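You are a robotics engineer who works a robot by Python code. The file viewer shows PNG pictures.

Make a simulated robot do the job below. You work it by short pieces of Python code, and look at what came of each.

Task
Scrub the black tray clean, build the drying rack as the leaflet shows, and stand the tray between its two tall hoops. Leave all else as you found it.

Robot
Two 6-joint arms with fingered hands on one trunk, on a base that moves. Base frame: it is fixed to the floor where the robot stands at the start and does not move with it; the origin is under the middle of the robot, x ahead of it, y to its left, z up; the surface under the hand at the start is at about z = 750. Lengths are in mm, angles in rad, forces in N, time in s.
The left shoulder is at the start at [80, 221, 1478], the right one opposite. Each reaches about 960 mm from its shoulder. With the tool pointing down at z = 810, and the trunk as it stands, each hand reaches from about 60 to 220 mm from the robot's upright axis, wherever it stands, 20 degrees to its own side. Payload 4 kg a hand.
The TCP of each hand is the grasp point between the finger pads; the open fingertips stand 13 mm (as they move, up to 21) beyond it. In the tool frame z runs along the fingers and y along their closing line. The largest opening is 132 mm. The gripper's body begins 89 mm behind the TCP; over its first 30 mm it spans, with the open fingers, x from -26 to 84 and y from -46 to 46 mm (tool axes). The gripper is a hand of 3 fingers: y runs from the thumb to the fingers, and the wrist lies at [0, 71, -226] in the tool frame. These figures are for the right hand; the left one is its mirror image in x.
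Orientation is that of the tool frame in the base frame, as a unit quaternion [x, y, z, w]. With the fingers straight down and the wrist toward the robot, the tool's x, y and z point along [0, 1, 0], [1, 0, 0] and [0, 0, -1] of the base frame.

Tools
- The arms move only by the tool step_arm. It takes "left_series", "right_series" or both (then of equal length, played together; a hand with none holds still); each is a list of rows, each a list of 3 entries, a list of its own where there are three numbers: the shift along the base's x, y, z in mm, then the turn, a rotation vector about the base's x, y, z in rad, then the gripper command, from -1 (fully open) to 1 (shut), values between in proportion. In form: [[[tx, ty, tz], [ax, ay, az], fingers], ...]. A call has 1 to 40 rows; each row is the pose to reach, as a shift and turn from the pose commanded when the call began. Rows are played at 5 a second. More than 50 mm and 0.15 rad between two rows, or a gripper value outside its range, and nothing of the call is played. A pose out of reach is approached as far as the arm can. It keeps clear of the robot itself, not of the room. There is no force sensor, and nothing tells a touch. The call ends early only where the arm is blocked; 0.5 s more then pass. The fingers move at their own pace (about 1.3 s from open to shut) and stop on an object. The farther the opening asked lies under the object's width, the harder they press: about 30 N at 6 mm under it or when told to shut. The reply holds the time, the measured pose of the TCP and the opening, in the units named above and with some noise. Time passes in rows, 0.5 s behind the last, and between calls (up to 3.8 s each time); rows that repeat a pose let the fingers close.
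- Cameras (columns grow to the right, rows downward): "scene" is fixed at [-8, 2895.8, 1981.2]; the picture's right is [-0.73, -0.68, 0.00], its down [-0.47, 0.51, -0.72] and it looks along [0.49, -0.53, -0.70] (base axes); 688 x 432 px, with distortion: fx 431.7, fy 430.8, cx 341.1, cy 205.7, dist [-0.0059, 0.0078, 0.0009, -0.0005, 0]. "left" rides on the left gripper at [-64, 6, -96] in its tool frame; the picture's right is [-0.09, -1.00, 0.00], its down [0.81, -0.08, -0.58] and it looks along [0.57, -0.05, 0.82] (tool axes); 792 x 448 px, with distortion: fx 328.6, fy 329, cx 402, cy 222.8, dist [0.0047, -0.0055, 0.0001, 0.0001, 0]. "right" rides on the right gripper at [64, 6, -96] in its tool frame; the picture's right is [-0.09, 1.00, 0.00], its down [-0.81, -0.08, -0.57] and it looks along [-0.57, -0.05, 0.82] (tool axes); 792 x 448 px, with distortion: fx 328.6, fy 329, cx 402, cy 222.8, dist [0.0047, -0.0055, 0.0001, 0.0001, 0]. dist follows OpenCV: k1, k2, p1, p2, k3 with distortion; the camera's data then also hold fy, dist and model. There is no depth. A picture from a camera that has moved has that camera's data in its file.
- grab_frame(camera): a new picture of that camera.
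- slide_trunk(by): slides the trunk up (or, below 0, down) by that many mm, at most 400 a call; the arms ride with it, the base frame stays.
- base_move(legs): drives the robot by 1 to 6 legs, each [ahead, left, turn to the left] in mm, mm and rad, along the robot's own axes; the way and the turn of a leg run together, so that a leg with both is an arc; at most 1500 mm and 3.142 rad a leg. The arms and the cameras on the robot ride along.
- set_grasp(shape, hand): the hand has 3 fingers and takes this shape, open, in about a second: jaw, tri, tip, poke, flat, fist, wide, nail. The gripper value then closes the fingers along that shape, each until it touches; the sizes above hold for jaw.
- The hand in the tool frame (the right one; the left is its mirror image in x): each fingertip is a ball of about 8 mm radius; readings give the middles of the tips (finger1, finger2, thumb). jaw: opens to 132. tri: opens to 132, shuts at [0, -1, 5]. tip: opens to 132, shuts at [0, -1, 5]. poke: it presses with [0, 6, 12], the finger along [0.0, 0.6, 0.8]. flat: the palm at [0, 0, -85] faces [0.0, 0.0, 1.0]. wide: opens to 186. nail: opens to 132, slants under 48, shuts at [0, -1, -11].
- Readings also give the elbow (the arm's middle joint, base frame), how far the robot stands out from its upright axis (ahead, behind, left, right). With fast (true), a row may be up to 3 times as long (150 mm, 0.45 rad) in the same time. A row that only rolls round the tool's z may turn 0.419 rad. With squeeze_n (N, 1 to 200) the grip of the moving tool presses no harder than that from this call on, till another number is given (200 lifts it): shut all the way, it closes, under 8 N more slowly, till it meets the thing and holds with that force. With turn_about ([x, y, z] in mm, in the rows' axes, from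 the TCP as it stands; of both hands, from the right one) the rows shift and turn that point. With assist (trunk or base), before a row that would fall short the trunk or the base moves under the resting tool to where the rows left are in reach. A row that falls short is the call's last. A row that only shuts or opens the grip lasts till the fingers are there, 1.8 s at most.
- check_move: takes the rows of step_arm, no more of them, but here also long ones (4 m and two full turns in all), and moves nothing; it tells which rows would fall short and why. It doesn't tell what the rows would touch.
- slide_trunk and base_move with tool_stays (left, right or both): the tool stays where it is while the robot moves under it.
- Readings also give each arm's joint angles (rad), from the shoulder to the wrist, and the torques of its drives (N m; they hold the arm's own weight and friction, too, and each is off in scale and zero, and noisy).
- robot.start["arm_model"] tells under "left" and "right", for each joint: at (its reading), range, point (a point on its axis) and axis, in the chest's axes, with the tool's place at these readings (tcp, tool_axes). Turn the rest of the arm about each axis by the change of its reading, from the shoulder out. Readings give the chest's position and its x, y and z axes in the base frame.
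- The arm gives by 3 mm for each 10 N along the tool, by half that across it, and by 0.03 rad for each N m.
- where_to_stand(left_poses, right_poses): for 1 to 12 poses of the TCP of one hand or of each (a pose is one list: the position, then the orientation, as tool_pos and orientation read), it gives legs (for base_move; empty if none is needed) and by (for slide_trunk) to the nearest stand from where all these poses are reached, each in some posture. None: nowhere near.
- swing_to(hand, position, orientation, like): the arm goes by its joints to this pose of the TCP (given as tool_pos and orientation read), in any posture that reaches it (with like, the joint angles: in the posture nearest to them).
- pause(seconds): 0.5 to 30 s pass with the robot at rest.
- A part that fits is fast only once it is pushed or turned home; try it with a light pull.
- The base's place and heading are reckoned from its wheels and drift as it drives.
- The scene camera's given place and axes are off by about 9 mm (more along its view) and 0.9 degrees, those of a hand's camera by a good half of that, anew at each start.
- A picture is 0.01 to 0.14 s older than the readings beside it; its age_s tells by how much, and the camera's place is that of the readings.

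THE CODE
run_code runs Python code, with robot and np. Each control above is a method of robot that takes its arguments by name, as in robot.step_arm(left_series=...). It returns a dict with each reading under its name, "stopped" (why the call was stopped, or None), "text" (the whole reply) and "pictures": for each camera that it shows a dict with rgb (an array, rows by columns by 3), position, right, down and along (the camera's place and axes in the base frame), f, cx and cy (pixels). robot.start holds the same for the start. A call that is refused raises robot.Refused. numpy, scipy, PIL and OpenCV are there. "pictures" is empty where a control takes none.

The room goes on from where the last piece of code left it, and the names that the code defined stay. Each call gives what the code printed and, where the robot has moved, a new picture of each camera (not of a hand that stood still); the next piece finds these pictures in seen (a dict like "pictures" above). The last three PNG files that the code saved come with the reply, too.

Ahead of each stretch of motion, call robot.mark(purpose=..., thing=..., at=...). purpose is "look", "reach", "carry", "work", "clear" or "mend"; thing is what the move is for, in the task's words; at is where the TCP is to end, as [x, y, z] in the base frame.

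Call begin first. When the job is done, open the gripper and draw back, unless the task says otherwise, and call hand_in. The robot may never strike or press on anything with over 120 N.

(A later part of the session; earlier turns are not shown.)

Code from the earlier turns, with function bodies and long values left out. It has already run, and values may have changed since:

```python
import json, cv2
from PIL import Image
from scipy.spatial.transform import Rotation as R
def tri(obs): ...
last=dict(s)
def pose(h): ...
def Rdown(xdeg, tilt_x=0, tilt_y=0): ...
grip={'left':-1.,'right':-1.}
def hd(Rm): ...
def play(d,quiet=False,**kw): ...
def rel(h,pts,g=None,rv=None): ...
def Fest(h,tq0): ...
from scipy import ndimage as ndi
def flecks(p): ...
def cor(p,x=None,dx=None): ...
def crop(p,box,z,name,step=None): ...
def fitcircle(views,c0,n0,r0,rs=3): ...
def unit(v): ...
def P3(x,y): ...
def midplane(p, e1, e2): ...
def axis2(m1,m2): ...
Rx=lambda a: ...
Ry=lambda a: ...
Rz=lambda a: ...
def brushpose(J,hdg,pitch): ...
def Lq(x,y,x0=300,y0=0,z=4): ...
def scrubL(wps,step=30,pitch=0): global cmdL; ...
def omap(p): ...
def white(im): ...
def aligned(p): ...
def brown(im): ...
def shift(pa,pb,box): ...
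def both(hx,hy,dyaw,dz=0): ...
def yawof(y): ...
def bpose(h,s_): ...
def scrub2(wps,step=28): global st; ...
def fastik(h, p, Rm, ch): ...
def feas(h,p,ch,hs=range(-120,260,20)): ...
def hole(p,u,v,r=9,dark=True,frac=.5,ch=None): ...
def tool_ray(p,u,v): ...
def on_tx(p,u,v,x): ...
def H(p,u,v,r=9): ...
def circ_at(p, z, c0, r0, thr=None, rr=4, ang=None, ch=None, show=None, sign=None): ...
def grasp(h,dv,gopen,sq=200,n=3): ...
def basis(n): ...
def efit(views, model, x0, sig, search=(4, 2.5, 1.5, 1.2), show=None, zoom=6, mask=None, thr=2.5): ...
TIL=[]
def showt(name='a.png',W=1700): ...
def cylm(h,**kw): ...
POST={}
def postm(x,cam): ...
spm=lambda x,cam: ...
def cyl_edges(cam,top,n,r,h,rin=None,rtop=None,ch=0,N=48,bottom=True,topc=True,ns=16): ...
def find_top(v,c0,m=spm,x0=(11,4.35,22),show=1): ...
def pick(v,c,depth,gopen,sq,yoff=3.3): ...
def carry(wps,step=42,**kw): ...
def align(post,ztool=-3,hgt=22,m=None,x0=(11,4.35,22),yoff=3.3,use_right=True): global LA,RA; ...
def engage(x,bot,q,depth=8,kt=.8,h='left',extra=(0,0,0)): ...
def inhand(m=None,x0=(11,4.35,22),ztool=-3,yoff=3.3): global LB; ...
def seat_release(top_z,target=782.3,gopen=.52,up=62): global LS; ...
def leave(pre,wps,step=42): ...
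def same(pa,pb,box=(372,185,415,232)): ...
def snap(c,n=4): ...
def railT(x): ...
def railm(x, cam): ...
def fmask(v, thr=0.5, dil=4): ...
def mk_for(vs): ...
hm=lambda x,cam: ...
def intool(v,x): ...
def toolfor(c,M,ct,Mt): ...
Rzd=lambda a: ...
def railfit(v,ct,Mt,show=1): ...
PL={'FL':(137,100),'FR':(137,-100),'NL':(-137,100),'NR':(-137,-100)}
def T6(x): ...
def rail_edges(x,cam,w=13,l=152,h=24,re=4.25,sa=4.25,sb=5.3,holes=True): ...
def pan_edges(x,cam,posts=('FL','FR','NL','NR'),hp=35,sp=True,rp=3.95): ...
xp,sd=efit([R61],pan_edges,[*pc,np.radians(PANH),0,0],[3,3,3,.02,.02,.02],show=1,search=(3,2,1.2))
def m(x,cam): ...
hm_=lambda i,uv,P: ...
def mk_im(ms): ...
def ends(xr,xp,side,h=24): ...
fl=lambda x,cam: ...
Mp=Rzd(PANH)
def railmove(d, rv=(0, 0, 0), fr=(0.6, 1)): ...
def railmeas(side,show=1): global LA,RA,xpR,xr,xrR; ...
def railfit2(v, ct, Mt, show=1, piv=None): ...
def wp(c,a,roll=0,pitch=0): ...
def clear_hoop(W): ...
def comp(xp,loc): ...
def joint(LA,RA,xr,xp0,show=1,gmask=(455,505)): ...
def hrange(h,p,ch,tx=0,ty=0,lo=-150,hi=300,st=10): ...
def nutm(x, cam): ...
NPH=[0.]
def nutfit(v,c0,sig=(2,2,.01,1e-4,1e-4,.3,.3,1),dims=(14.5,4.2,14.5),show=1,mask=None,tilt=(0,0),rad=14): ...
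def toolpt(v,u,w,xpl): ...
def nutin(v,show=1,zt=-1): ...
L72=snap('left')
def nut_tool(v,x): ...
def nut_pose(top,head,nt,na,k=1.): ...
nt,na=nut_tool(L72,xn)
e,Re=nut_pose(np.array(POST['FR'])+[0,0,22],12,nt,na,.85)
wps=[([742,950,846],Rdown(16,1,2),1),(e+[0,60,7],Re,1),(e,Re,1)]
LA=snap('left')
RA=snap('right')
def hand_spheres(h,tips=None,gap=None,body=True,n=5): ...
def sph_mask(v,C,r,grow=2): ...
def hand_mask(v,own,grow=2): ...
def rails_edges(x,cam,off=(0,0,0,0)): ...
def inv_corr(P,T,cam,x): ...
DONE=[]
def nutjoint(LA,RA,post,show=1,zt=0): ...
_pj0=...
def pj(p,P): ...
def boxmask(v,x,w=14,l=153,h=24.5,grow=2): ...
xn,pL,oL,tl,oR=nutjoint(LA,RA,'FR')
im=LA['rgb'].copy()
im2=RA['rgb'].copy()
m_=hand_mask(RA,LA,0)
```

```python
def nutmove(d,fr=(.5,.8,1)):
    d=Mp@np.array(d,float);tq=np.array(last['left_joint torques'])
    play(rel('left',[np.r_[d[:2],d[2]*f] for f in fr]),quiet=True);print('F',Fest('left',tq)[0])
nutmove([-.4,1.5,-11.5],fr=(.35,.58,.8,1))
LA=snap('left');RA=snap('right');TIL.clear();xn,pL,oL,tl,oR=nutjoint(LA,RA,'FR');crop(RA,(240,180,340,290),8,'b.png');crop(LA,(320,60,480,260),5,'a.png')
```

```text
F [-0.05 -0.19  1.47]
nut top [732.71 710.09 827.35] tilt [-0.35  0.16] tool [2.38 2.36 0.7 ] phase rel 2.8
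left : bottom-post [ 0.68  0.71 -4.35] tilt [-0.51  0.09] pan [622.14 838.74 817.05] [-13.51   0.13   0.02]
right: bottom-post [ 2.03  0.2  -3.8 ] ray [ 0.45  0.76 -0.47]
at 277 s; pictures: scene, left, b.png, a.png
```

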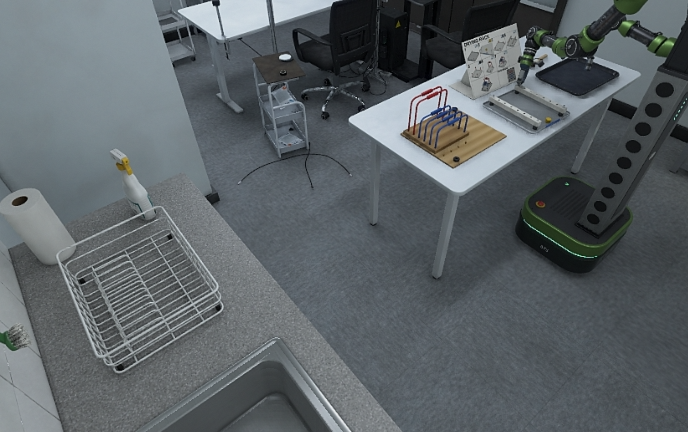

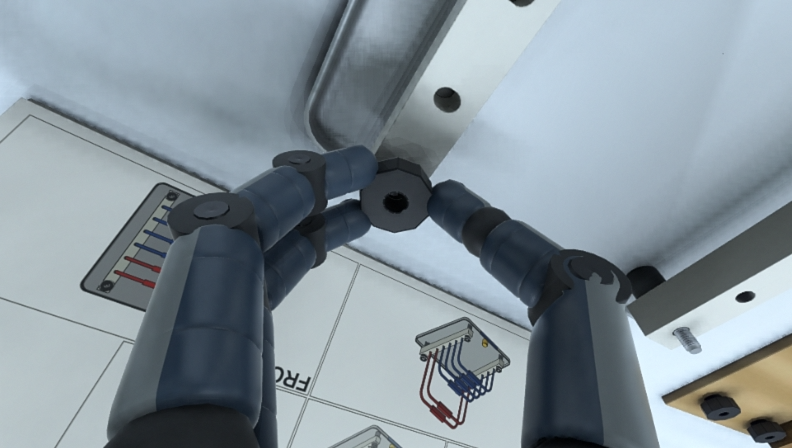

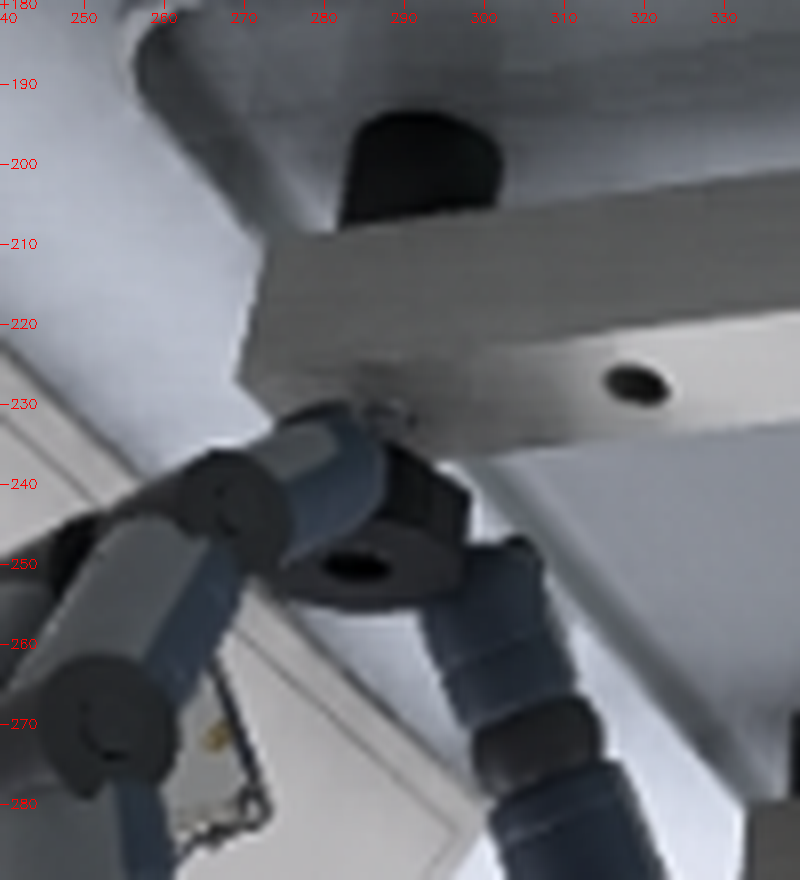

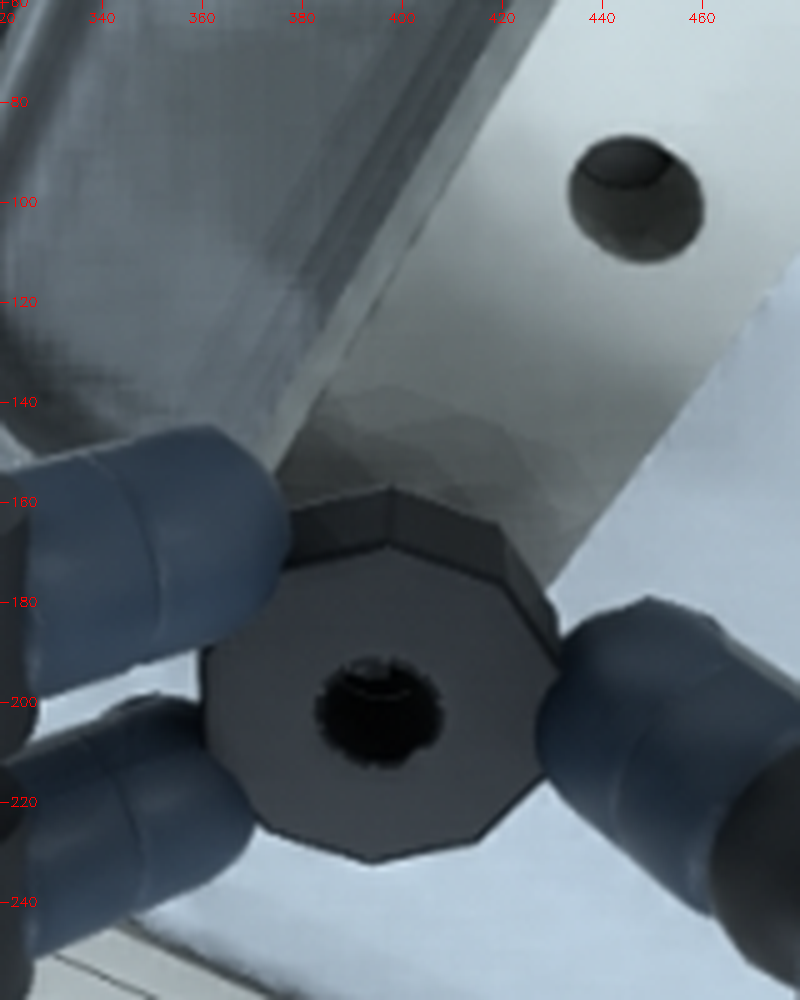

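```python
L73=LA;R68=RA
nutmove([-.7,-.4,-4.2],fr=(.5,1))
LA=snap('left');RA=snap('right');TIL.clear();xn,pL,oL,tl,oR=nutjoint(LA,RA,'FR');crop(RA,(240,180,340,290),8,'b.png');crop(LA,(320,60,480,260),5,'a.png');print(last['left_fingertips'])
```

```text
F [ 1.61 -1.84  2.03]
nut top [732.91 710.06 823.71] tilt [ 0.8  -0.91] tool [ 2.83  3.24 -0.1 ] phase rel 2.8
left : bottom-post [ 0.6  -0.06 -7.09] tilt [ 0.96 -0.68] pan [622.27 839.71 815.9 ] [-13.5    0.03   0.01]
right: bottom-post [ 1.72 -0.72 -6.94] ray [ 0.45  0.76 -0.47]
[[-11.9, 16.7, 4.6], [12.0, 19.7, 5.2], [-0.2, -18.7, 4.2]]
at 278 s; pictures: scene, left, b.png, a.png
```

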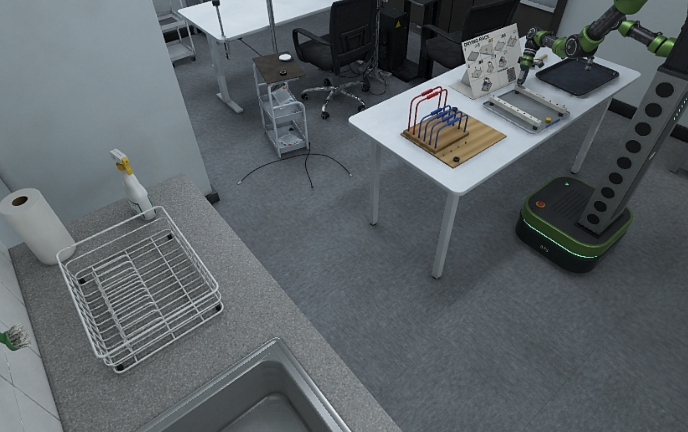

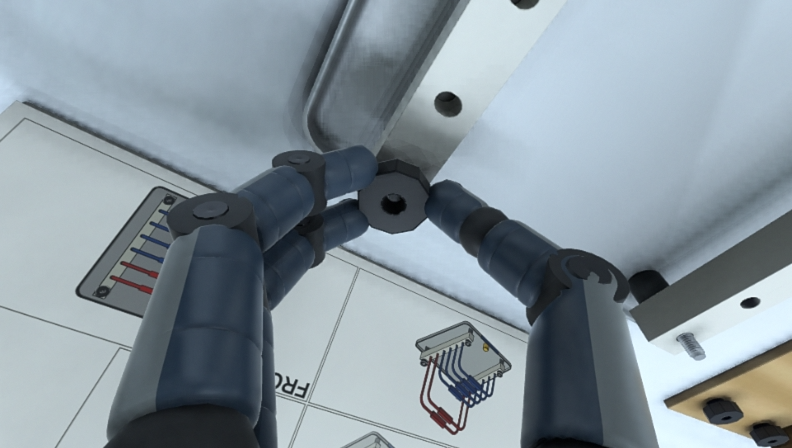

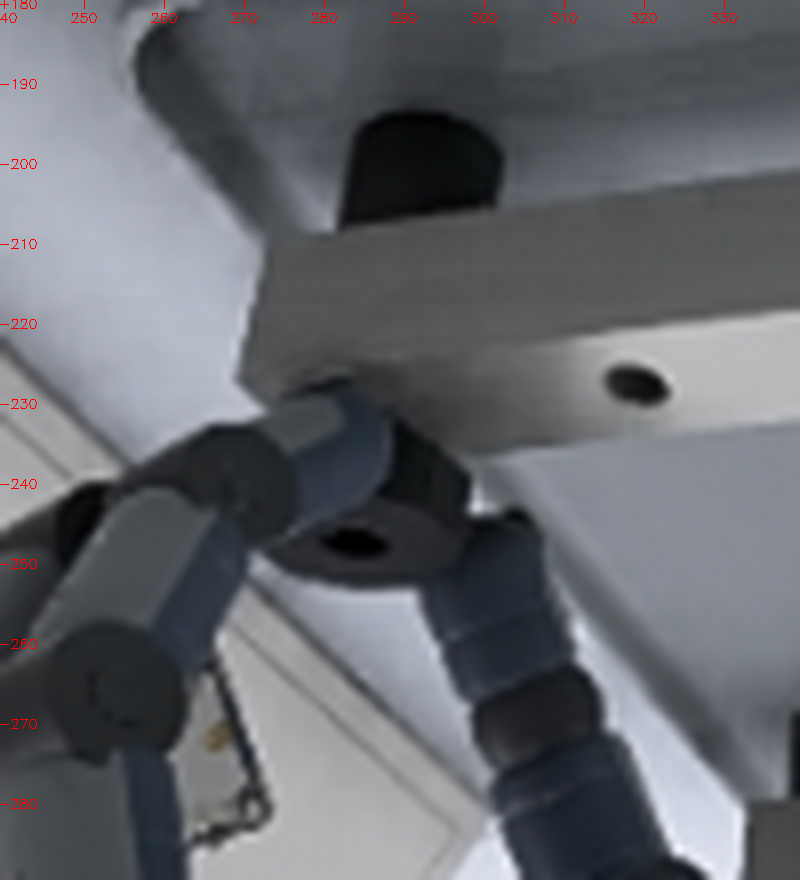

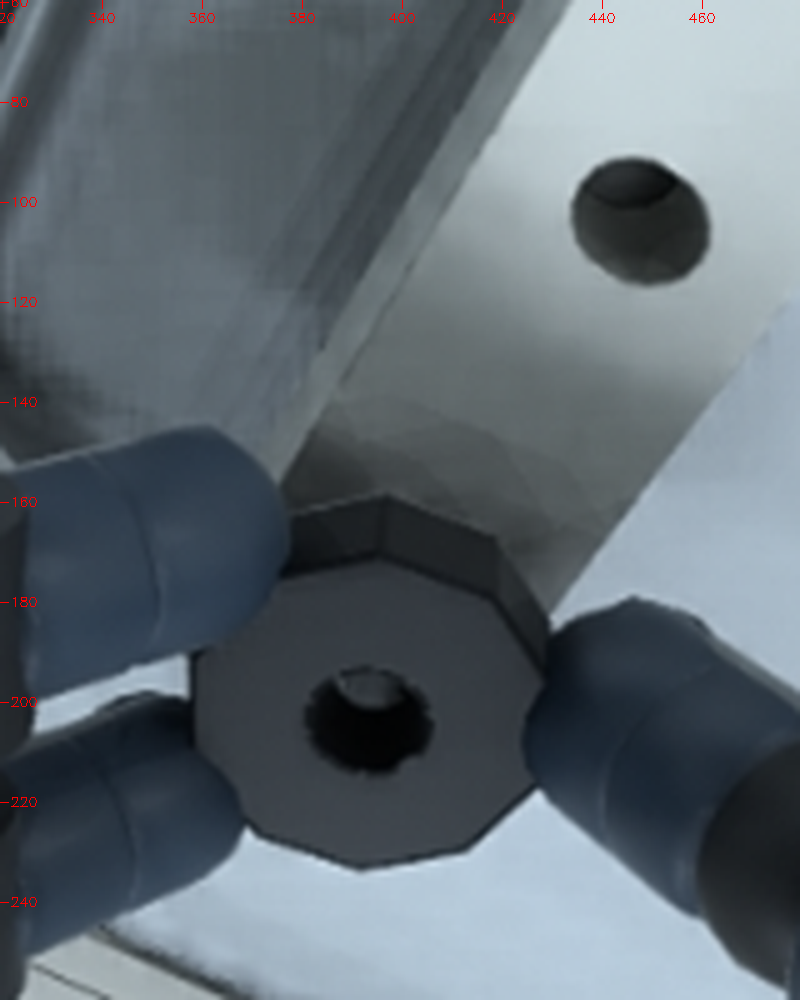

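```python
def tipcentre(tips):
    t=np.array(tips,float);A=2*(t[1:,:2]-t[0,:2]);b=(t[1:,:2]**2).sum(1)-(t[0,:2]**2).sum();return np.r_[np.linalg.solve(A,b),t[:,2].mean()]
print(tipcentre(last['left_fingertips']),tipcentre(L73['tips']),nut_tool(LA,xn))
def turn_rows(h,deg,ctool,dz=0,st=.3,g=None,shift_=(0,0,0)):
    p,Rm=pose(h);b=Rm@np.array(ctool,float);n=int(np.ceil(abs(np.radians(deg))/st));rows=[]
    w=np.ones(n+1);w[0]=w[-1]=.5;f=np.cumsum(w)/w.sum()
    for t in f:
        rv=np.array([0,0,np.radians(deg)*t]);d=b-R.from_rotvec(rv).apply(b)+[0,0,dz*t]+np.array(shift_)*t
        rows.append([list(map(float,d)),list(map(float,rv)),float(grip[h] if g is None else g)])
    return rows
CT=np.array([1.2,2.2,4.])
rows=turn_rows('left',-120,CT,dz=-1)
try: print(robot.check_move(left_series=rows)['text'])
except Exception as e_: print(e_)
L74=LA;R69=RA;xn0=xn.copy()
```

```text
[2.12 1.7  4.67] [1.27 1.37 3.87] (array([ 2.83,  3.24, -0.1 ]), array([ 0.04,  0.07, -1.  ]))
every row is in reach
left fingertips at the last pose, as now bent (base frame): [[722.0, 726.0, 818.0], [713.0, 704.0, 819.0], [752.0, 704.0, 818.0]]
at 278 s; pictures: scene
```

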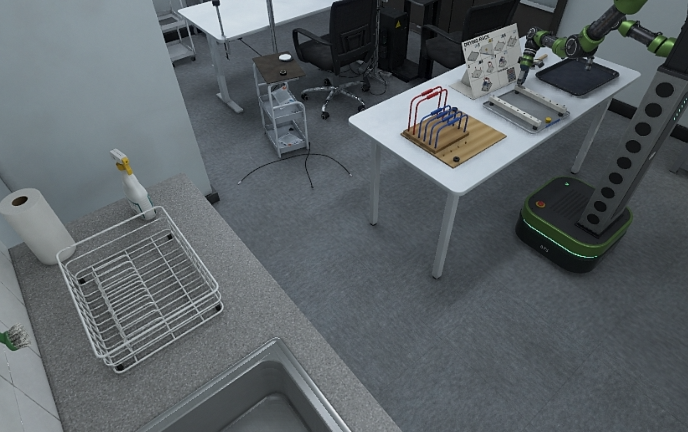

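```python
CT=np.array([1.8,2.0,4.])
rows=turn_rows('left',-120,CT,dz=-1,st=.27)
robot.mark(purpose='work',thing='nut',at=[733.,708.,821.])
tq=np.array(last['left_joint torques'])
try: play({'left_series':rows})
except robot.Refused as e_:
    print('refused',e_);play({'left_series':rows},fast=True)
LA=snap('left');RA=snap('right');TIL.clear();xn,pL,oL,tl,oR=nutjoint(LA,RA,'FR');crop(RA,(240,180,340,290),8,'b.png');showt('a.png');print(last['left_fingertips'])
```

```text
left [734.1 708.5 823.4] head -107.9 z [-0.058, -0.012, -0.998] gap 21.2 q [-0.41, 0.145, 0.0, 1.386, -0.168, -0.901, -2.815] tq [0.59, 11.3, -0.78, 5.47, -0.56, 0.41, -0.39]
nut top [731.44 708.41 823.7 ] tilt [ 6.88 -4.92] tool [-0.    3.19  0.4 ] phase rel 20.4
left : bottom-post [-1.83  2.87 -8.72] tilt [ 7.73 -3.36] pan [620.71 835.55 817.28] [-13.41   0.02  -0.2 ]
right: bottom-post [ 0.9   1.92 -8.03] ray [ 0.44  0.76 -0.48]
[[-11.9, 16.7, 4.6], [12.0, 19.7, 5.2], [-0.2, -18.7, 4.2]]
at 281 s; pictures: scene, left, b.png, a.png
```

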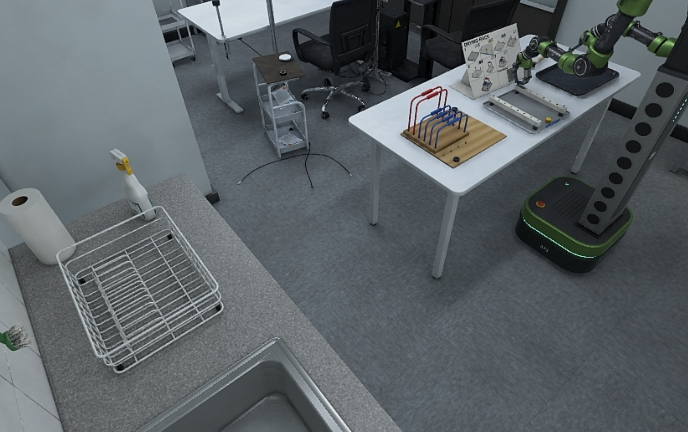

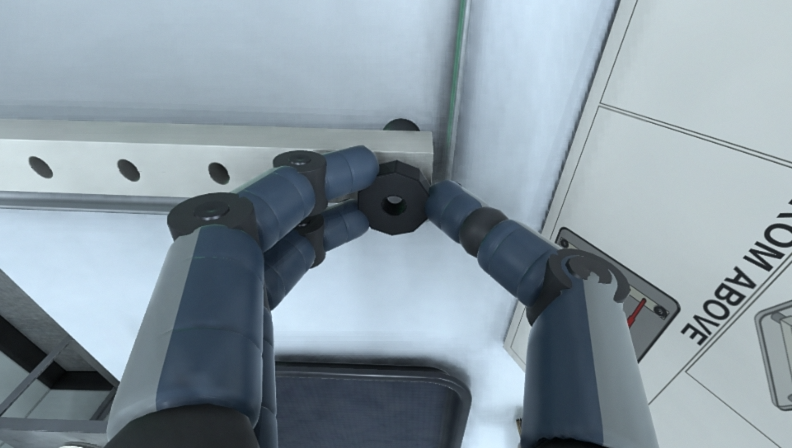

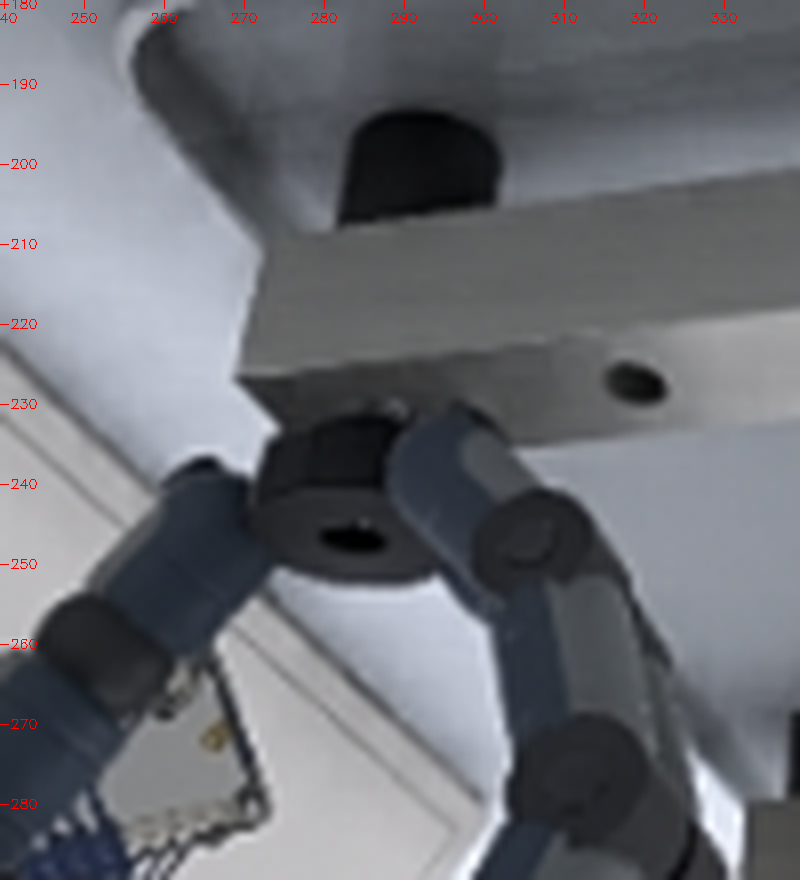

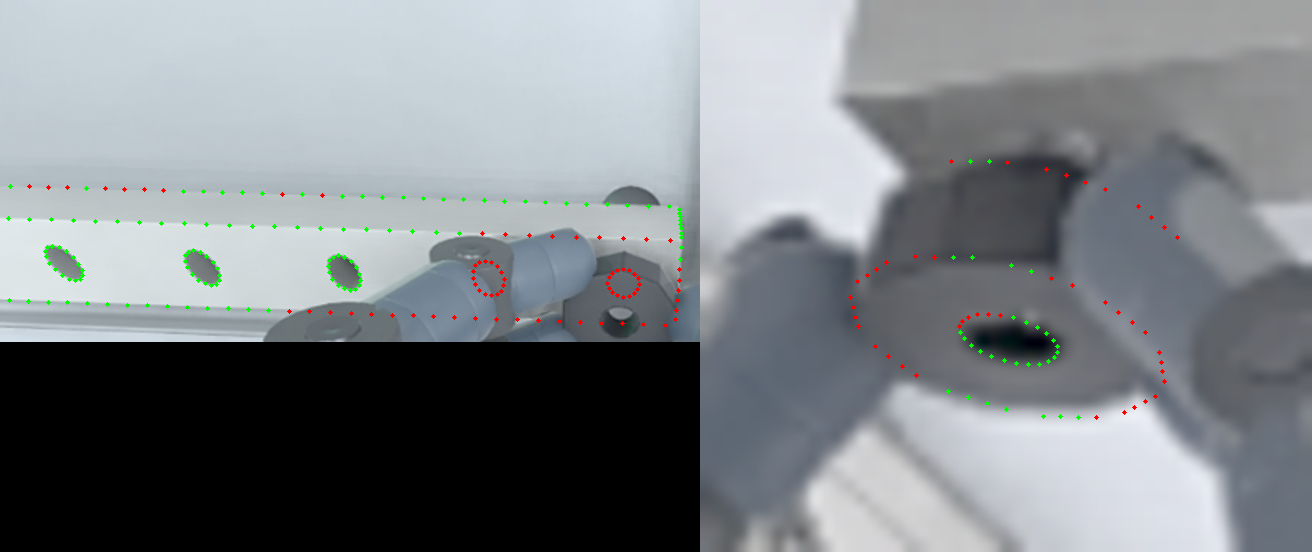

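```python
def nutin(v,show=1,zt=0,ref=None):
    if ref is None and globals().get('NREF') is not None: ref=NREF
    m_=mk_im([hand_mask(v,v,1)])
    if ref is None:
        c0=v['tp']+v['tR']@[1.9,2.9,zt];n=v['tR']@unit([.02,.04,-1])
        x=nutfit(v,c0,sig=(1.5,1.5,1.5,.04,.04,.03,.1,.2),dims=(14.42,4.33,10),show=show,mask=m_,rad=16,tilt=n[:2]/n[2])
    else:
        c0=v['tp']+v['tR']@ref[0];n=v['tR']@ref[1];NPH[0]=np.radians((ref[2]+hd(v['tR']))%36)
        x,sd=efit([v],nutm,np.r_[c0,n[:2]/n[2],14.42,4.33,10,NPH[0]],[1.5,1.5,1.5,.04,.04,.03,.1,.2,.15],show=show,search=(3,2,1.2),mask=m_)
    print('nut top',x[:3],'tilt',np.degrees(x[3:5]),'tool',v['tR'].T@(x[:3]-v['tp']),'phase rel %.1f'%((np.degrees(x[8])-hd(v['tR']))%36));return x
NREF=(*nut_tool(L74,xn0),2.8)
TIL.clear();nutjoint(L74,R69,'FR',show=0);xn,pL,oL,tl,oR=nutjoint(LA,RA,'FR',show=0);nutin(L74);nutin(LA);showt('a.png')
for v in(R68,R69,RA): print(hole(v,284,248,6),hole(v,319,227.5,6))
L75=LA;R70=RA
```

```text
nut top [732.73 710.01 824.  ] tilt [ 1.01 -0.79] tool [ 2.64  3.26 -0.4 ] phase rel 2.6
left : bottom-post [ 0.39 -0.19 -6.8 ] tilt [ 1.13 -0.53] pan [622.27 839.71 815.9 ] [-13.5    0.03   0.01]
right: bottom-post [ 1.49 -0.96 -6.76] ray [ 0.45  0.76 -0.47]
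nut top [730.89 705.52 824.68] tilt [ 1.85 -0.07] tool [ 2.95  2.87 -0.52] phase rel 1.0
left : bottom-post [-0.14 -0.98 -7.92] tilt [1.8  0.17] pan [620.72 835.55 817.3 ] [-13.42   0.01  -0.19]
right: bottom-post [ 0.82 -0.18 -7.06] ray [ 0.45  0.76 -0.48]
nut top [732.73 710.01 824.  ] tilt [ 1.01 -0.79] tool [ 2.64  3.26 -0.4 ] phase rel 2.6
nut top [730.89 705.52 824.68] tilt [ 1.85 -0.07] tool [ 2.95  2.87 -0.52] phase rel 1.0
(np.float64(285.13335073068896), np.float64(249.45759394572025), np.float64(12.347891944863939)) (np.float64(319.0040322580645), np.float64(227.78074596774192), np.float64(6.282549314314218))
(np.float64(283.8913934426229), np.float64(247.46750585480095), np.float64(5.829200661335965)) (np.float64(319.027), np.float64(227.802), np.float64(6.3078313050504))
(np.float64(283.6526412776413), np.float64(246.95915233415232), np.float64(5.691048314607837)) (np.float64(318.8536282306163), np.float64(227.5832504970179), np.float64(6.326726498562403))
at 281 s; pictures: a.png
```

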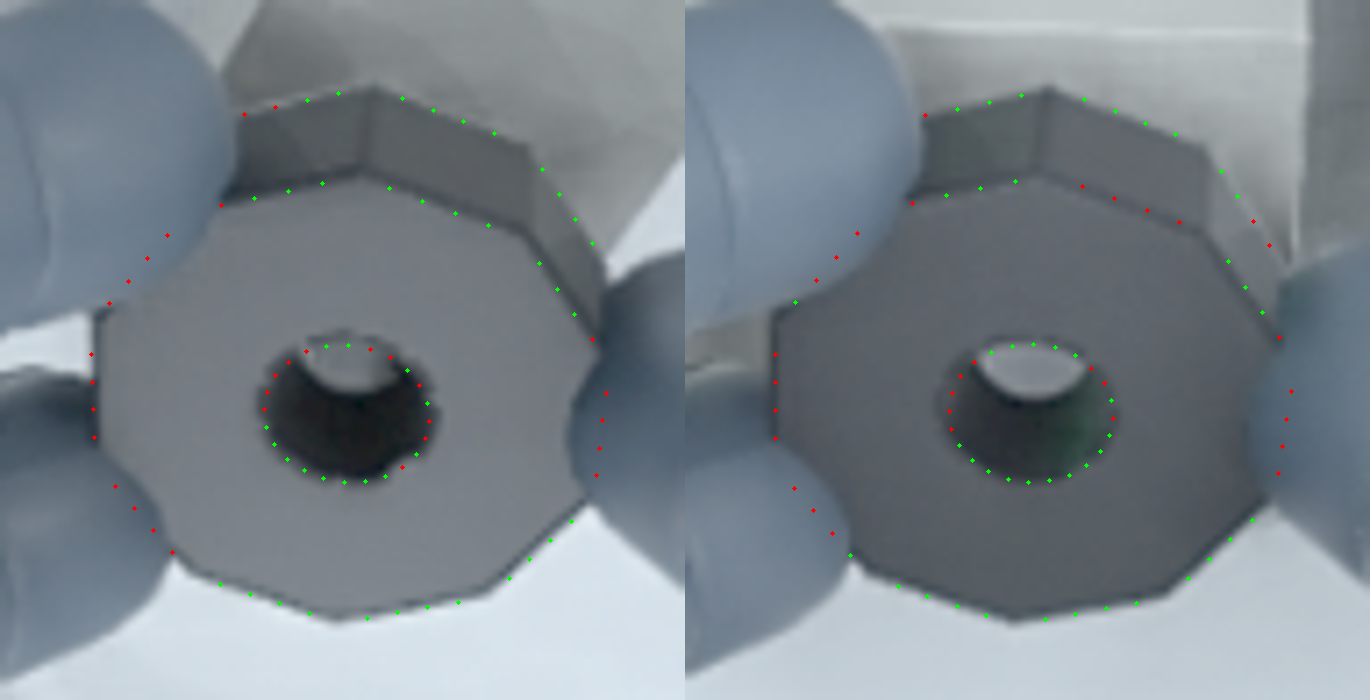

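```python
a=tri([(cor(R69),93,206),(cor(L74),103,292)]);b=tri([(cor(R69),144,161),(cor(L74),167,200)]);print(a,b)
Image.fromarray(np.vstack([R69['rgb'],L74['rgb']])).save('a.png')
```

```text
(array([837.33, 582.75, 820.26]), [np.float64(0.6440963866208806), np.float64(0.6440963866209913)]) (array([807.75, 589.37, 772.21]), [np.float64(0.8516924476008539), np.float64(0.8516924476010141)])
at 281 s; pictures: a.png
```

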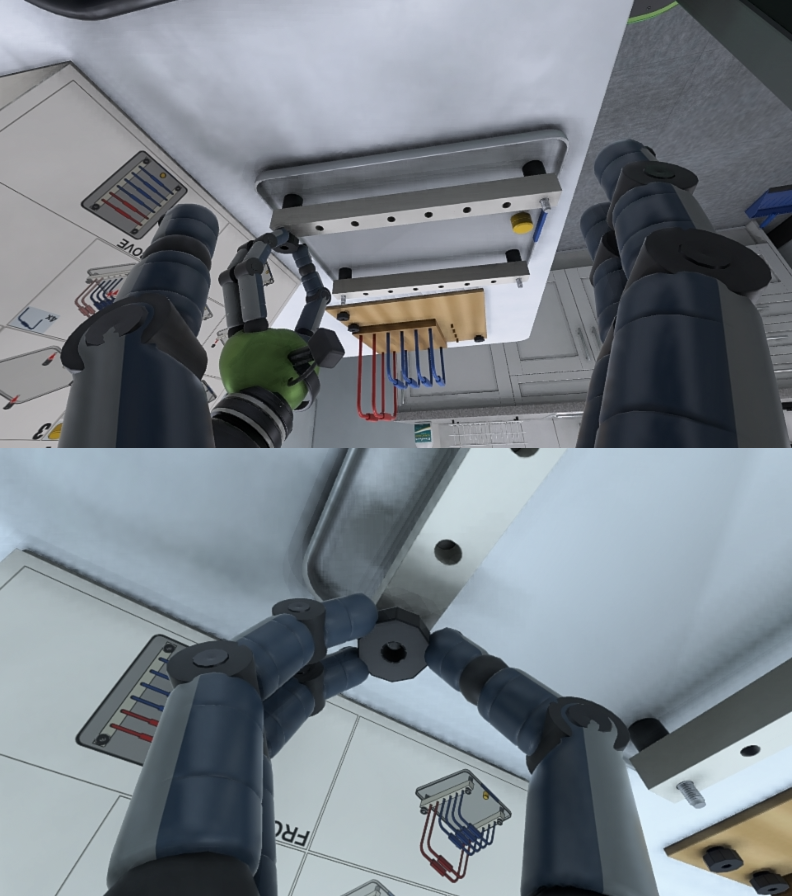

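```python
def wind_rows(h,deg,ctool,dz=0,st=.4,g=None,level=False,shift_=(0,0,0),R0=None):
    Rm=pose(h)[1] if R0 is None else R0;b=Rm@np.array(ctool,float);n=int(np.ceil(abs(np.radians(deg))/st));rows=[]
    w=np.ones(n+1);w[0]=w[-1]=.5;f=np.cumsum(w)/w.sum()
    lv=R.from_matrix(Rdown(hd(Rm))@Rm.T).as_rotvec() if level else np.zeros(3)
    for t in f:
        Q=R.from_rotvec([0,0,np.radians(deg)*t])*R.from_rotvec(lv*min(1,t*2.5));d=b-Q.apply(b)+[0,0,dz*t]+np.array(shift_)*t
        rows.append([list(map(float,d)),list(map(float,Q.as_rotvec())),float(grip[h] if g is None else g)])
    return rows
CT=np.array([1.8,2.2,4.])
rows=[[[0,0,0],[0,0,0],.42]]+wind_rows('left',324,CT,dz=0,g=.42,level=True,st=.39)
t=robot.check_move(left_series=rows)['text'];print(len(rows),t)
if t.startswith('every'):
    play({'left_series':rows});LA=snap('left');RA=snap('right')
    NREF=(np.array([2,2.5,-.5]),np.array([0,0,-1.]),2.);TIL.clear();xn=nutin(LA);showt('a.png');crop(RA,(240,180,340,290),8,'b.png');print(hole(RA,284,247,6),hole(RA,319,227.5,6))
```

```text
17 left hand would fall short: row 10, 11, 12, 13, 14, 15, 16, 17 (row 10: joint 6 at its end (1 is at the shoulder); short by 1.0 mm and 2.932 rad; another posture of the arm reaches the last pose; with assist the robot looks for a place from which the rows are in reach)
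left fingertips at the last pose, as now bent (base frame): [[735.0, 729.0, 817.0], [714.0, 717.0, 817.0], [746.0, 694.0, 819.0]]
at 281 s; pictures: scene
```

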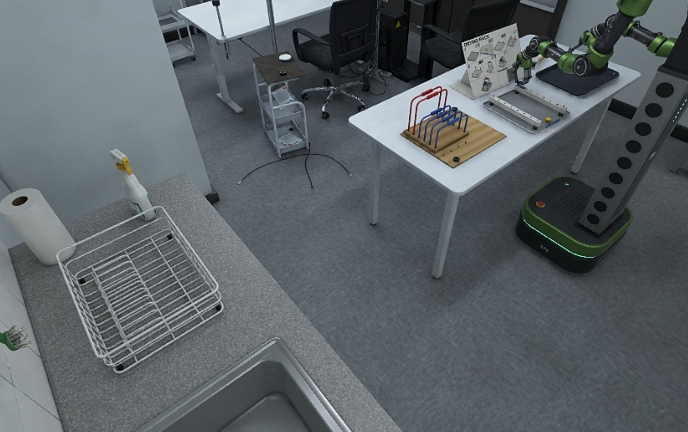

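```python
def wind_rows(h,deg,ctool,dz=0,st=.4,g=None,shift_=(0,0,0),base=(0,0,0),a0=0,R0=None,ease=(.5,.5)):
    # pure turns about the vertical through ctool; a0: turn already made in this call
    Rm=pose(h)[1] if R0 is None else R0;b=Rm@np.array(ctool,float);n=int(np.ceil(abs(np.radians(deg))/st+1e-6));rows=[]
    w=np.ones(n+1);w[0],w[-1]=ease;f=np.cumsum(w)/w.sum()
    for t in f:
        rv=np.array([0,0,np.radians(a0+deg*t)]);d=b-R.from_rotvec(rv).apply(b)+[0,0,dz*t]+np.array(shift_)*t+np.array(base)
        rows.append([list(map(float,d)),list(map(float,rv)),float(grip[h] if g is None else g)])
    return rows
Rm=pose('left')[1];lv=R.from_matrix(Rdown(hd(Rm))@Rm.T);b=Rm@CT;rows=[[[0,0,0],[0,0,0],.42]]
for t in(.4,1):
    Q=R.from_rotvec([0,0,np.radians(12)*t])*R.from_rotvec(lv.as_rotvec()*t);rows.append([list(map(float,b-Q.apply(b))),list(map(float,Q.as_rotvec())),.42])
play({'left_series':rows});snap('left')
rows=wind_rows('left',312,CT,g=.42)
t=robot.check_move(left_series=rows)['text'];print(len(rows),t)
if t.startswith('every'):
    play({'left_series':rows});LA=snap('left');RA=snap('right')
    NREF=(np.array([2,2.5,-.5]),np.array([0,0,-1.]),2.);TIL.clear();xn=nutin(LA);showt('a.png');crop(RA,(240,180,340,290),8,'b.png');print(hole(RA,284,247,6),hole(RA,319,227.5,6))
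```

```text
left [735.2 711.1 823.4] head -96.2 z [0.001, -0.001, -1.0] gap 37.8 q [-0.459, 0.131, 0.0, 1.393, -0.403, -0.93, -2.485] tq [-0.99, 11.75, -0.61, 6.12, -0.2, -0.02, -0.03]
15 every row is in reach
left fingertips at the last pose, as now bent (base frame): [[729.0, 737.0, 818.0], [709.0, 723.0, 817.0], [752.0, 686.0, 818.0]]
left [736.7 708.  822.5] head -143.7 z [-0.004, 0.001, -1.0] gap 37.8 q [-0.332, 0.134, 0.0, 1.388, 0.361, -0.909, 2.559] tq [-1.68, 11.39, -0.61, 7.09, 0.37, 0.29, -0.07]
nut top [730.8  706.28 820.77] tilt [-0.17  1.69] tool [ 2.84  2.27 -0.11] phase rel 2.3
(np.float64(283.7964501510574), np.float64(247.1166918429003), np.float64(5.132264907592814)) (np.float64(318.9394736842105), np.float64(227.9986842105263), np.float64(6.734920844463591))
at 286 s; pictures: scene, left, a.png, b.png
```

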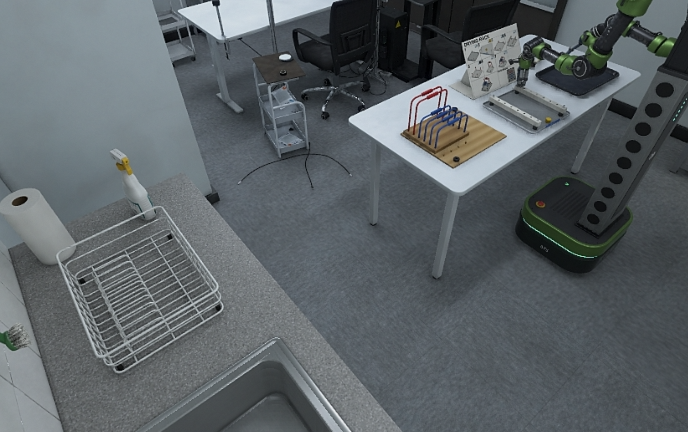

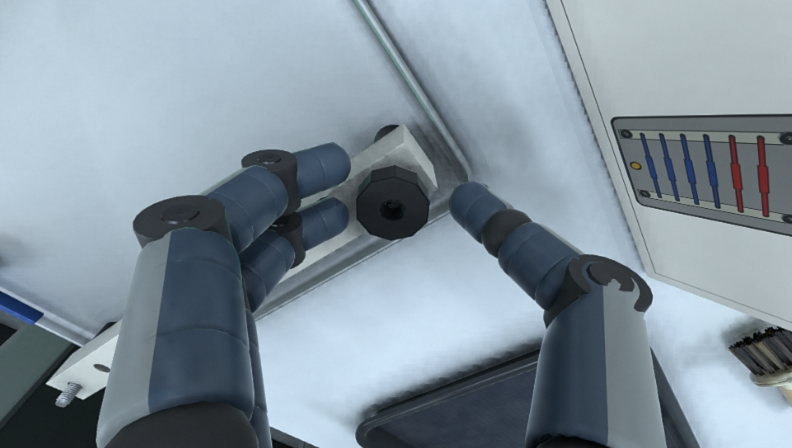

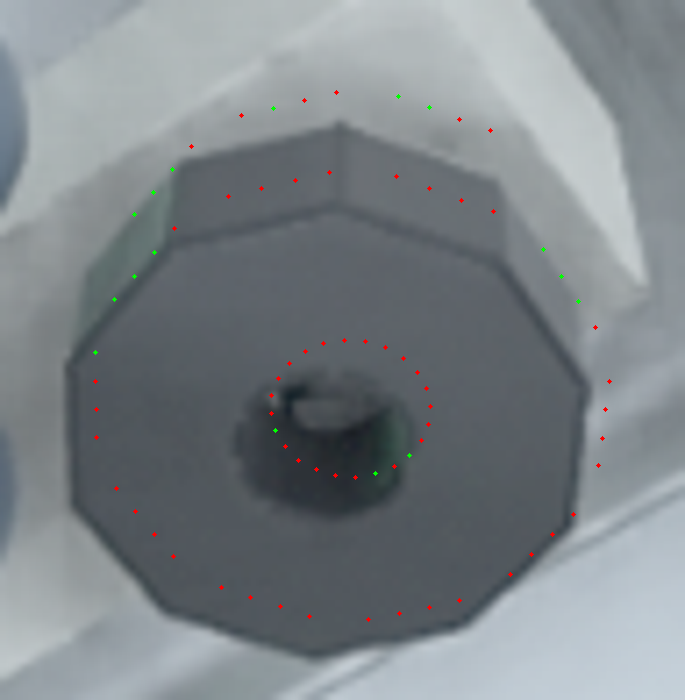

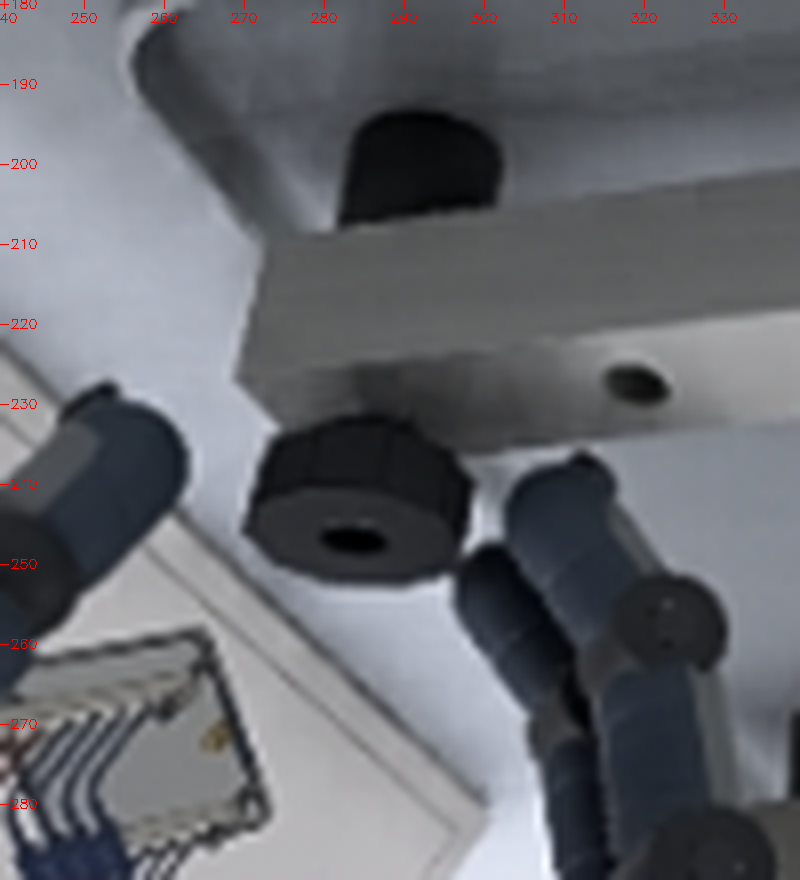

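```python
def nutfind(v,c0,tilt=(0,0),show=1,rng=4,sig=(1.5,1.5,1.5,.01,.01,.03,.1,.2,.15),quiet=False):
    cv=cor(v);hm=hand_mask(v,v,1);im=cv2.GaussianBlur(np.sqrt(v['rgb'].astype(np.float32)/255),(0,0),.9)
    gm=np.sqrt((cv2.Sobel(im,-1,1,0)**2+cv2.Sobel(im,-1,0,1)**2).sum(2));gm=np.sqrt(gm)*~hm;best=(0,)
    for ph in np.linspace(0,np.pi/5,12,endpoint=False):
        NPH[0]=ph;P=nutm(np.r_[c0,tilt,14.42,4.5,10,ph],cv['position'])[0];q=pj(cv,P)
        J=np.stack([pj(cv,P+[1,0,0])-q,pj(cv,P+[0,1,0])-q]);g=np.arange(-rng,rng+.01,.4);DX,DY=[a.ravel() for a in np.meshgrid(g,g)]
        Q=q[None]+DX[:,None,None]*J[0]+DY[:,None,None]*J[1];s=ndi.map_coordinates(gm,[Q[...,1],Q[...,0]],order=1).sum(1);j=s.argmax()
        if s[j]>best[0]: best=(s[j],DX[j],DY[j],ph)
    NPH[0]=best[3]
    x,sd=efit([v],nutm,np.r_[np.array(c0)+[best[1],best[2],0],tilt,14.42,4.4,10,best[3]],sig,show=show,search=(3,2,1.2),mask=mk_im([hm]))
    if not quiet: print('nut top',x[:3],'tilt',np.degrees(x[3:5]),'tool',v['tR'].T@(x[:3]-v['tp']),'phase rel %.1f'%((np.degrees(x[8])-hd(v['tR'])+18)%36-18))
    return x
def nutin(v,show=1,zt=0,ref=None):
    n=v['tR']@(unit([.02,.04,-1]) if NREF is None else NREF[1])
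    return nutfind(v,v['tp']+v['tR']@[2.2,2.9,zt],tilt=n[:2]/n[2],show=show,sig=(1.5,1.5,1.5,.04,.04,.03,.1,.2,.15))
TIL.clear();xn=nutfind(LA,LA['tp']+LA['tR']@[2.2,2.9,-1]);showt('a.png')
```

```text
nut top [729.18 706.6  823.12] tilt [ 0.07 -0.04] tool [ 3.96  3.48 -2.45] phase rel 1.7
at 286 s; pictures: a.png
```

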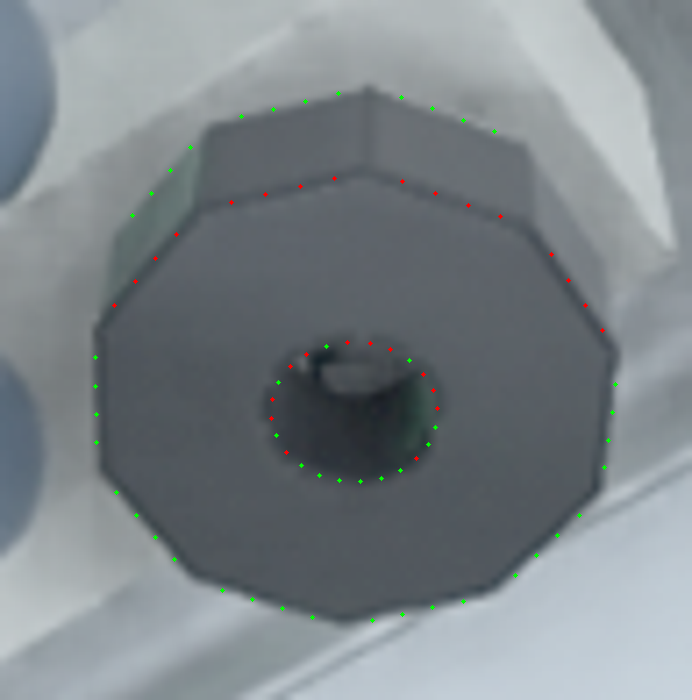

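```python
NT=np.array([2.2,2.6,-1.3]);CT=np.array([1.8,2.2,4.]);PITCH=1.25
def stroke(v,x,deg=-324,sq=20,st=.4,extra_dz=-.2):
    d=v['tR']@(v['tR'].T@(x[:3]-v['tp'])-NT);d=list(map(float,d))
    rows=[[d,[0,0,0],.58],[d,[0,0,0],1.]]+wind_rows('left',deg,CT,dz=PITCH*deg/360+extra_dz,g=1,base=d,st=st)
    t=robot.check_move(left_series=rows)['text']
    if not t.startswith('every'): print(t);raise Exception('unreachable')
    return play({'left_series':rows},squeeze_n=sq)
def nutstate(post):
    global LA,RA,xn,NREF
    LA=snap('left');RA=snap('right');TIL.clear();NREF=(0,np.array([0,0,-1.]));return nutjoint(LA,RA,post,zt=-1.3)
stroke(LA,xn)
xn,pL,oL,tl,oR=nutstate('FR');crop(RA,(240,180,340,290),8,'b.png');crop(LA,(320,100,480,260),5,'a.png');print(hole(RA,284,246,6),hole(RA,319,227.5,6),last['left_fingertips'])
```

```text
left [734.2 709.5 822. ] head -108.1 z [-0.003, 0.008, -1.0] gap 21.3 q [-0.435, 0.119, 0.0, 1.405, -0.239, -0.866, -2.773] tq [0.87, 9.03, -0.41, 5.87, -0.69, -0.35, -0.5]
nut top [730.07 706.8  822.3 ] tilt [1.27 0.2 ] tool [ 3.34  2.13 -1.38] phase rel 3.7
left : bottom-post [-0.06 -0.88 -8.85] tilt [1.23 0.57] pan [620.18 836.85 816.19] [-13.53  -0.04   0.08]
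right: bottom-post [ 0.93 -0.23 -8.17] ray [ 0.44  0.76 -0.48]
(np.float64(284.1485714285714), np.float64(246.43214285714285), np.float64(5.27751030705594)) (np.float64(319.1011904761905), np.float64(227.9192857142857), np.float64(6.463603682283013)) [[-12.2, 13.7, 4.3], [12.0, 18.0, 4.4], [0.3, -17.7, 3.4]]
at 291 s; pictures: scene, left, b.png, a.png
```

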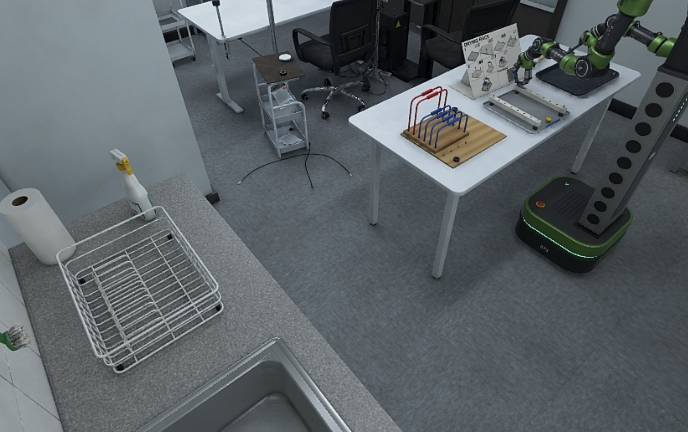

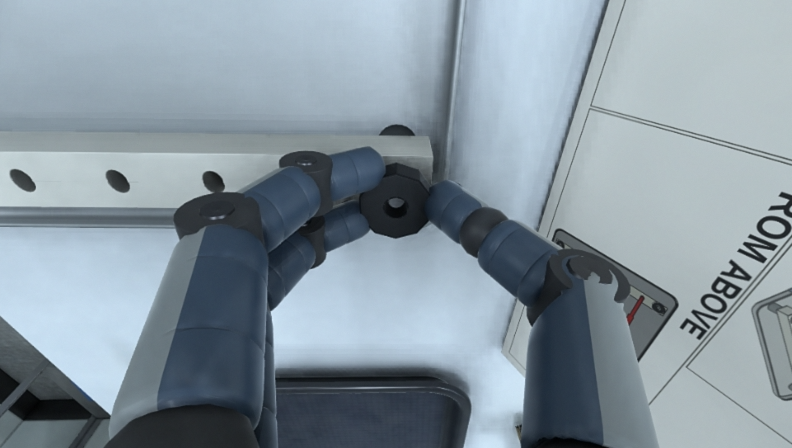

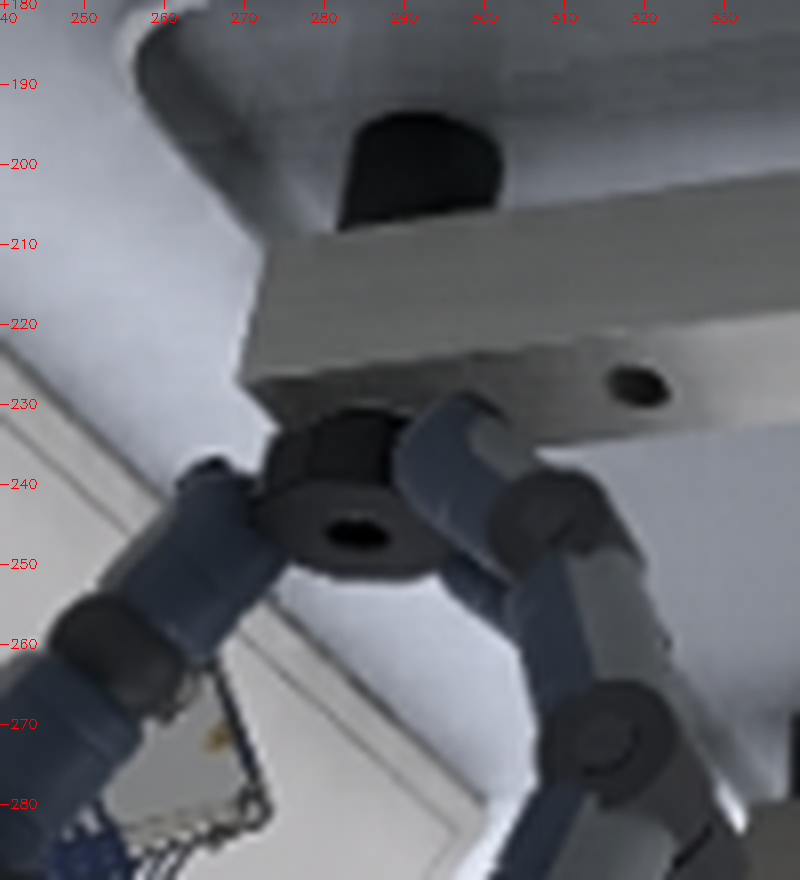

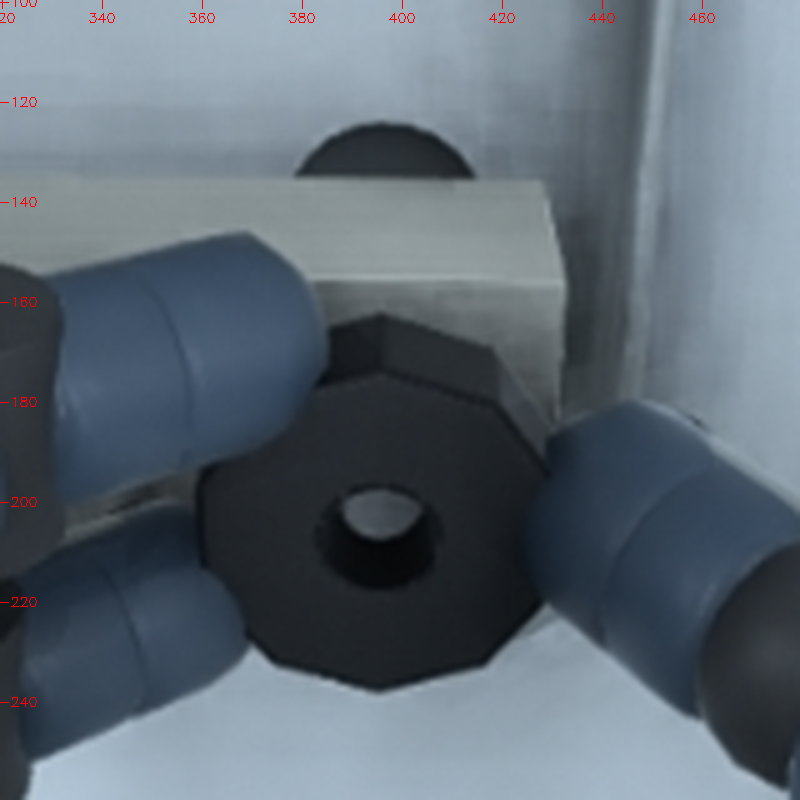

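```python
def cycle(v,x,deg=324,back=None,sq=20,st=.41,k=.5,gopen=.42,dz=None):
    back=deg if back is None else back
    o=v['tR'].T@(x[:3]-v['tp'])-NT;d=v['tR']@(o*[k,k,.8]);Rm=v['tR']
    rows=[[[0,0,0],[0,0,0],gopen]]+wind_rows('left',back,CT,g=gopen,shift_=d,st=st,R0=Rm,ease=(.6,.5))
    rows[-1][2]=gopen+.08;rows.append([rows[-1][0],rows[-1][1],1.])
    rows+=wind_rows('left',-deg,CT,dz=-PITCH*deg/360 if dz is None else dz,g=1,base=d,a0=back,st=st,R0=Rm,ease=(.6,.5))
    t=robot.check_move(left_series=rows[:len(rows)//2+1])['text']
    if not t.startswith('every'): print(t);raise Exception('unreachable')
    return play({'left_series':rows},squeeze_n=sq)
def look(post,box):
    global xn,pL,oL,tl,oR
    xn,pL,oL,tl,oR=nutstate(post);a=crop(RA,box,7,None);b=crop(LA,(340,140,450,250),7,None);Image.fromarray(np.hstack([a[:770],b])).save('b.png');print(last['left_fingertips'])
cycle(LA,xn);look('FR',(240,180,340,290));print(hole(RA,284,245.5,6),hole(RA,319,227.5,6))
```

```text
left [733.5 709.  821.6] head -108.0 z [-0.0, 0.007, -1.0] gap 20.6 q [-0.438, 0.119, 0.0, 1.403, -0.244, -0.86, -2.765] tq [0.68, 10.45, 0.06, 6.76, -0.38, -0.13, -0.33]
nut top [731.72 706.5  822.51] tilt [ 1.48 -0.07] tool [ 2.02  2.19 -1.07] phase rel 4.6
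left : bottom-post [-0.08 -0.75 -9.87] tilt [1.5  0.34] pan [621.99 836.68 817.36] [-13.62  -0.05   0.06]
right: bottom-post [ 0.47 -0.12 -9.13] ray [ 0.45  0.76 -0.48]
[[-12.1, 15.2, 4.1], [12.2, 16.0, 3.9], [0.3, -17.7, 3.4]]
(np.float64(284.1859756097561), np.float64(245.37838753387533), np.float64(5.418863995382676)) (np.float64(319.04411764705884), np.float64(227.771568627451), np.float64(6.370597341571143))
at 300 s; pictures: scene, b.png
```

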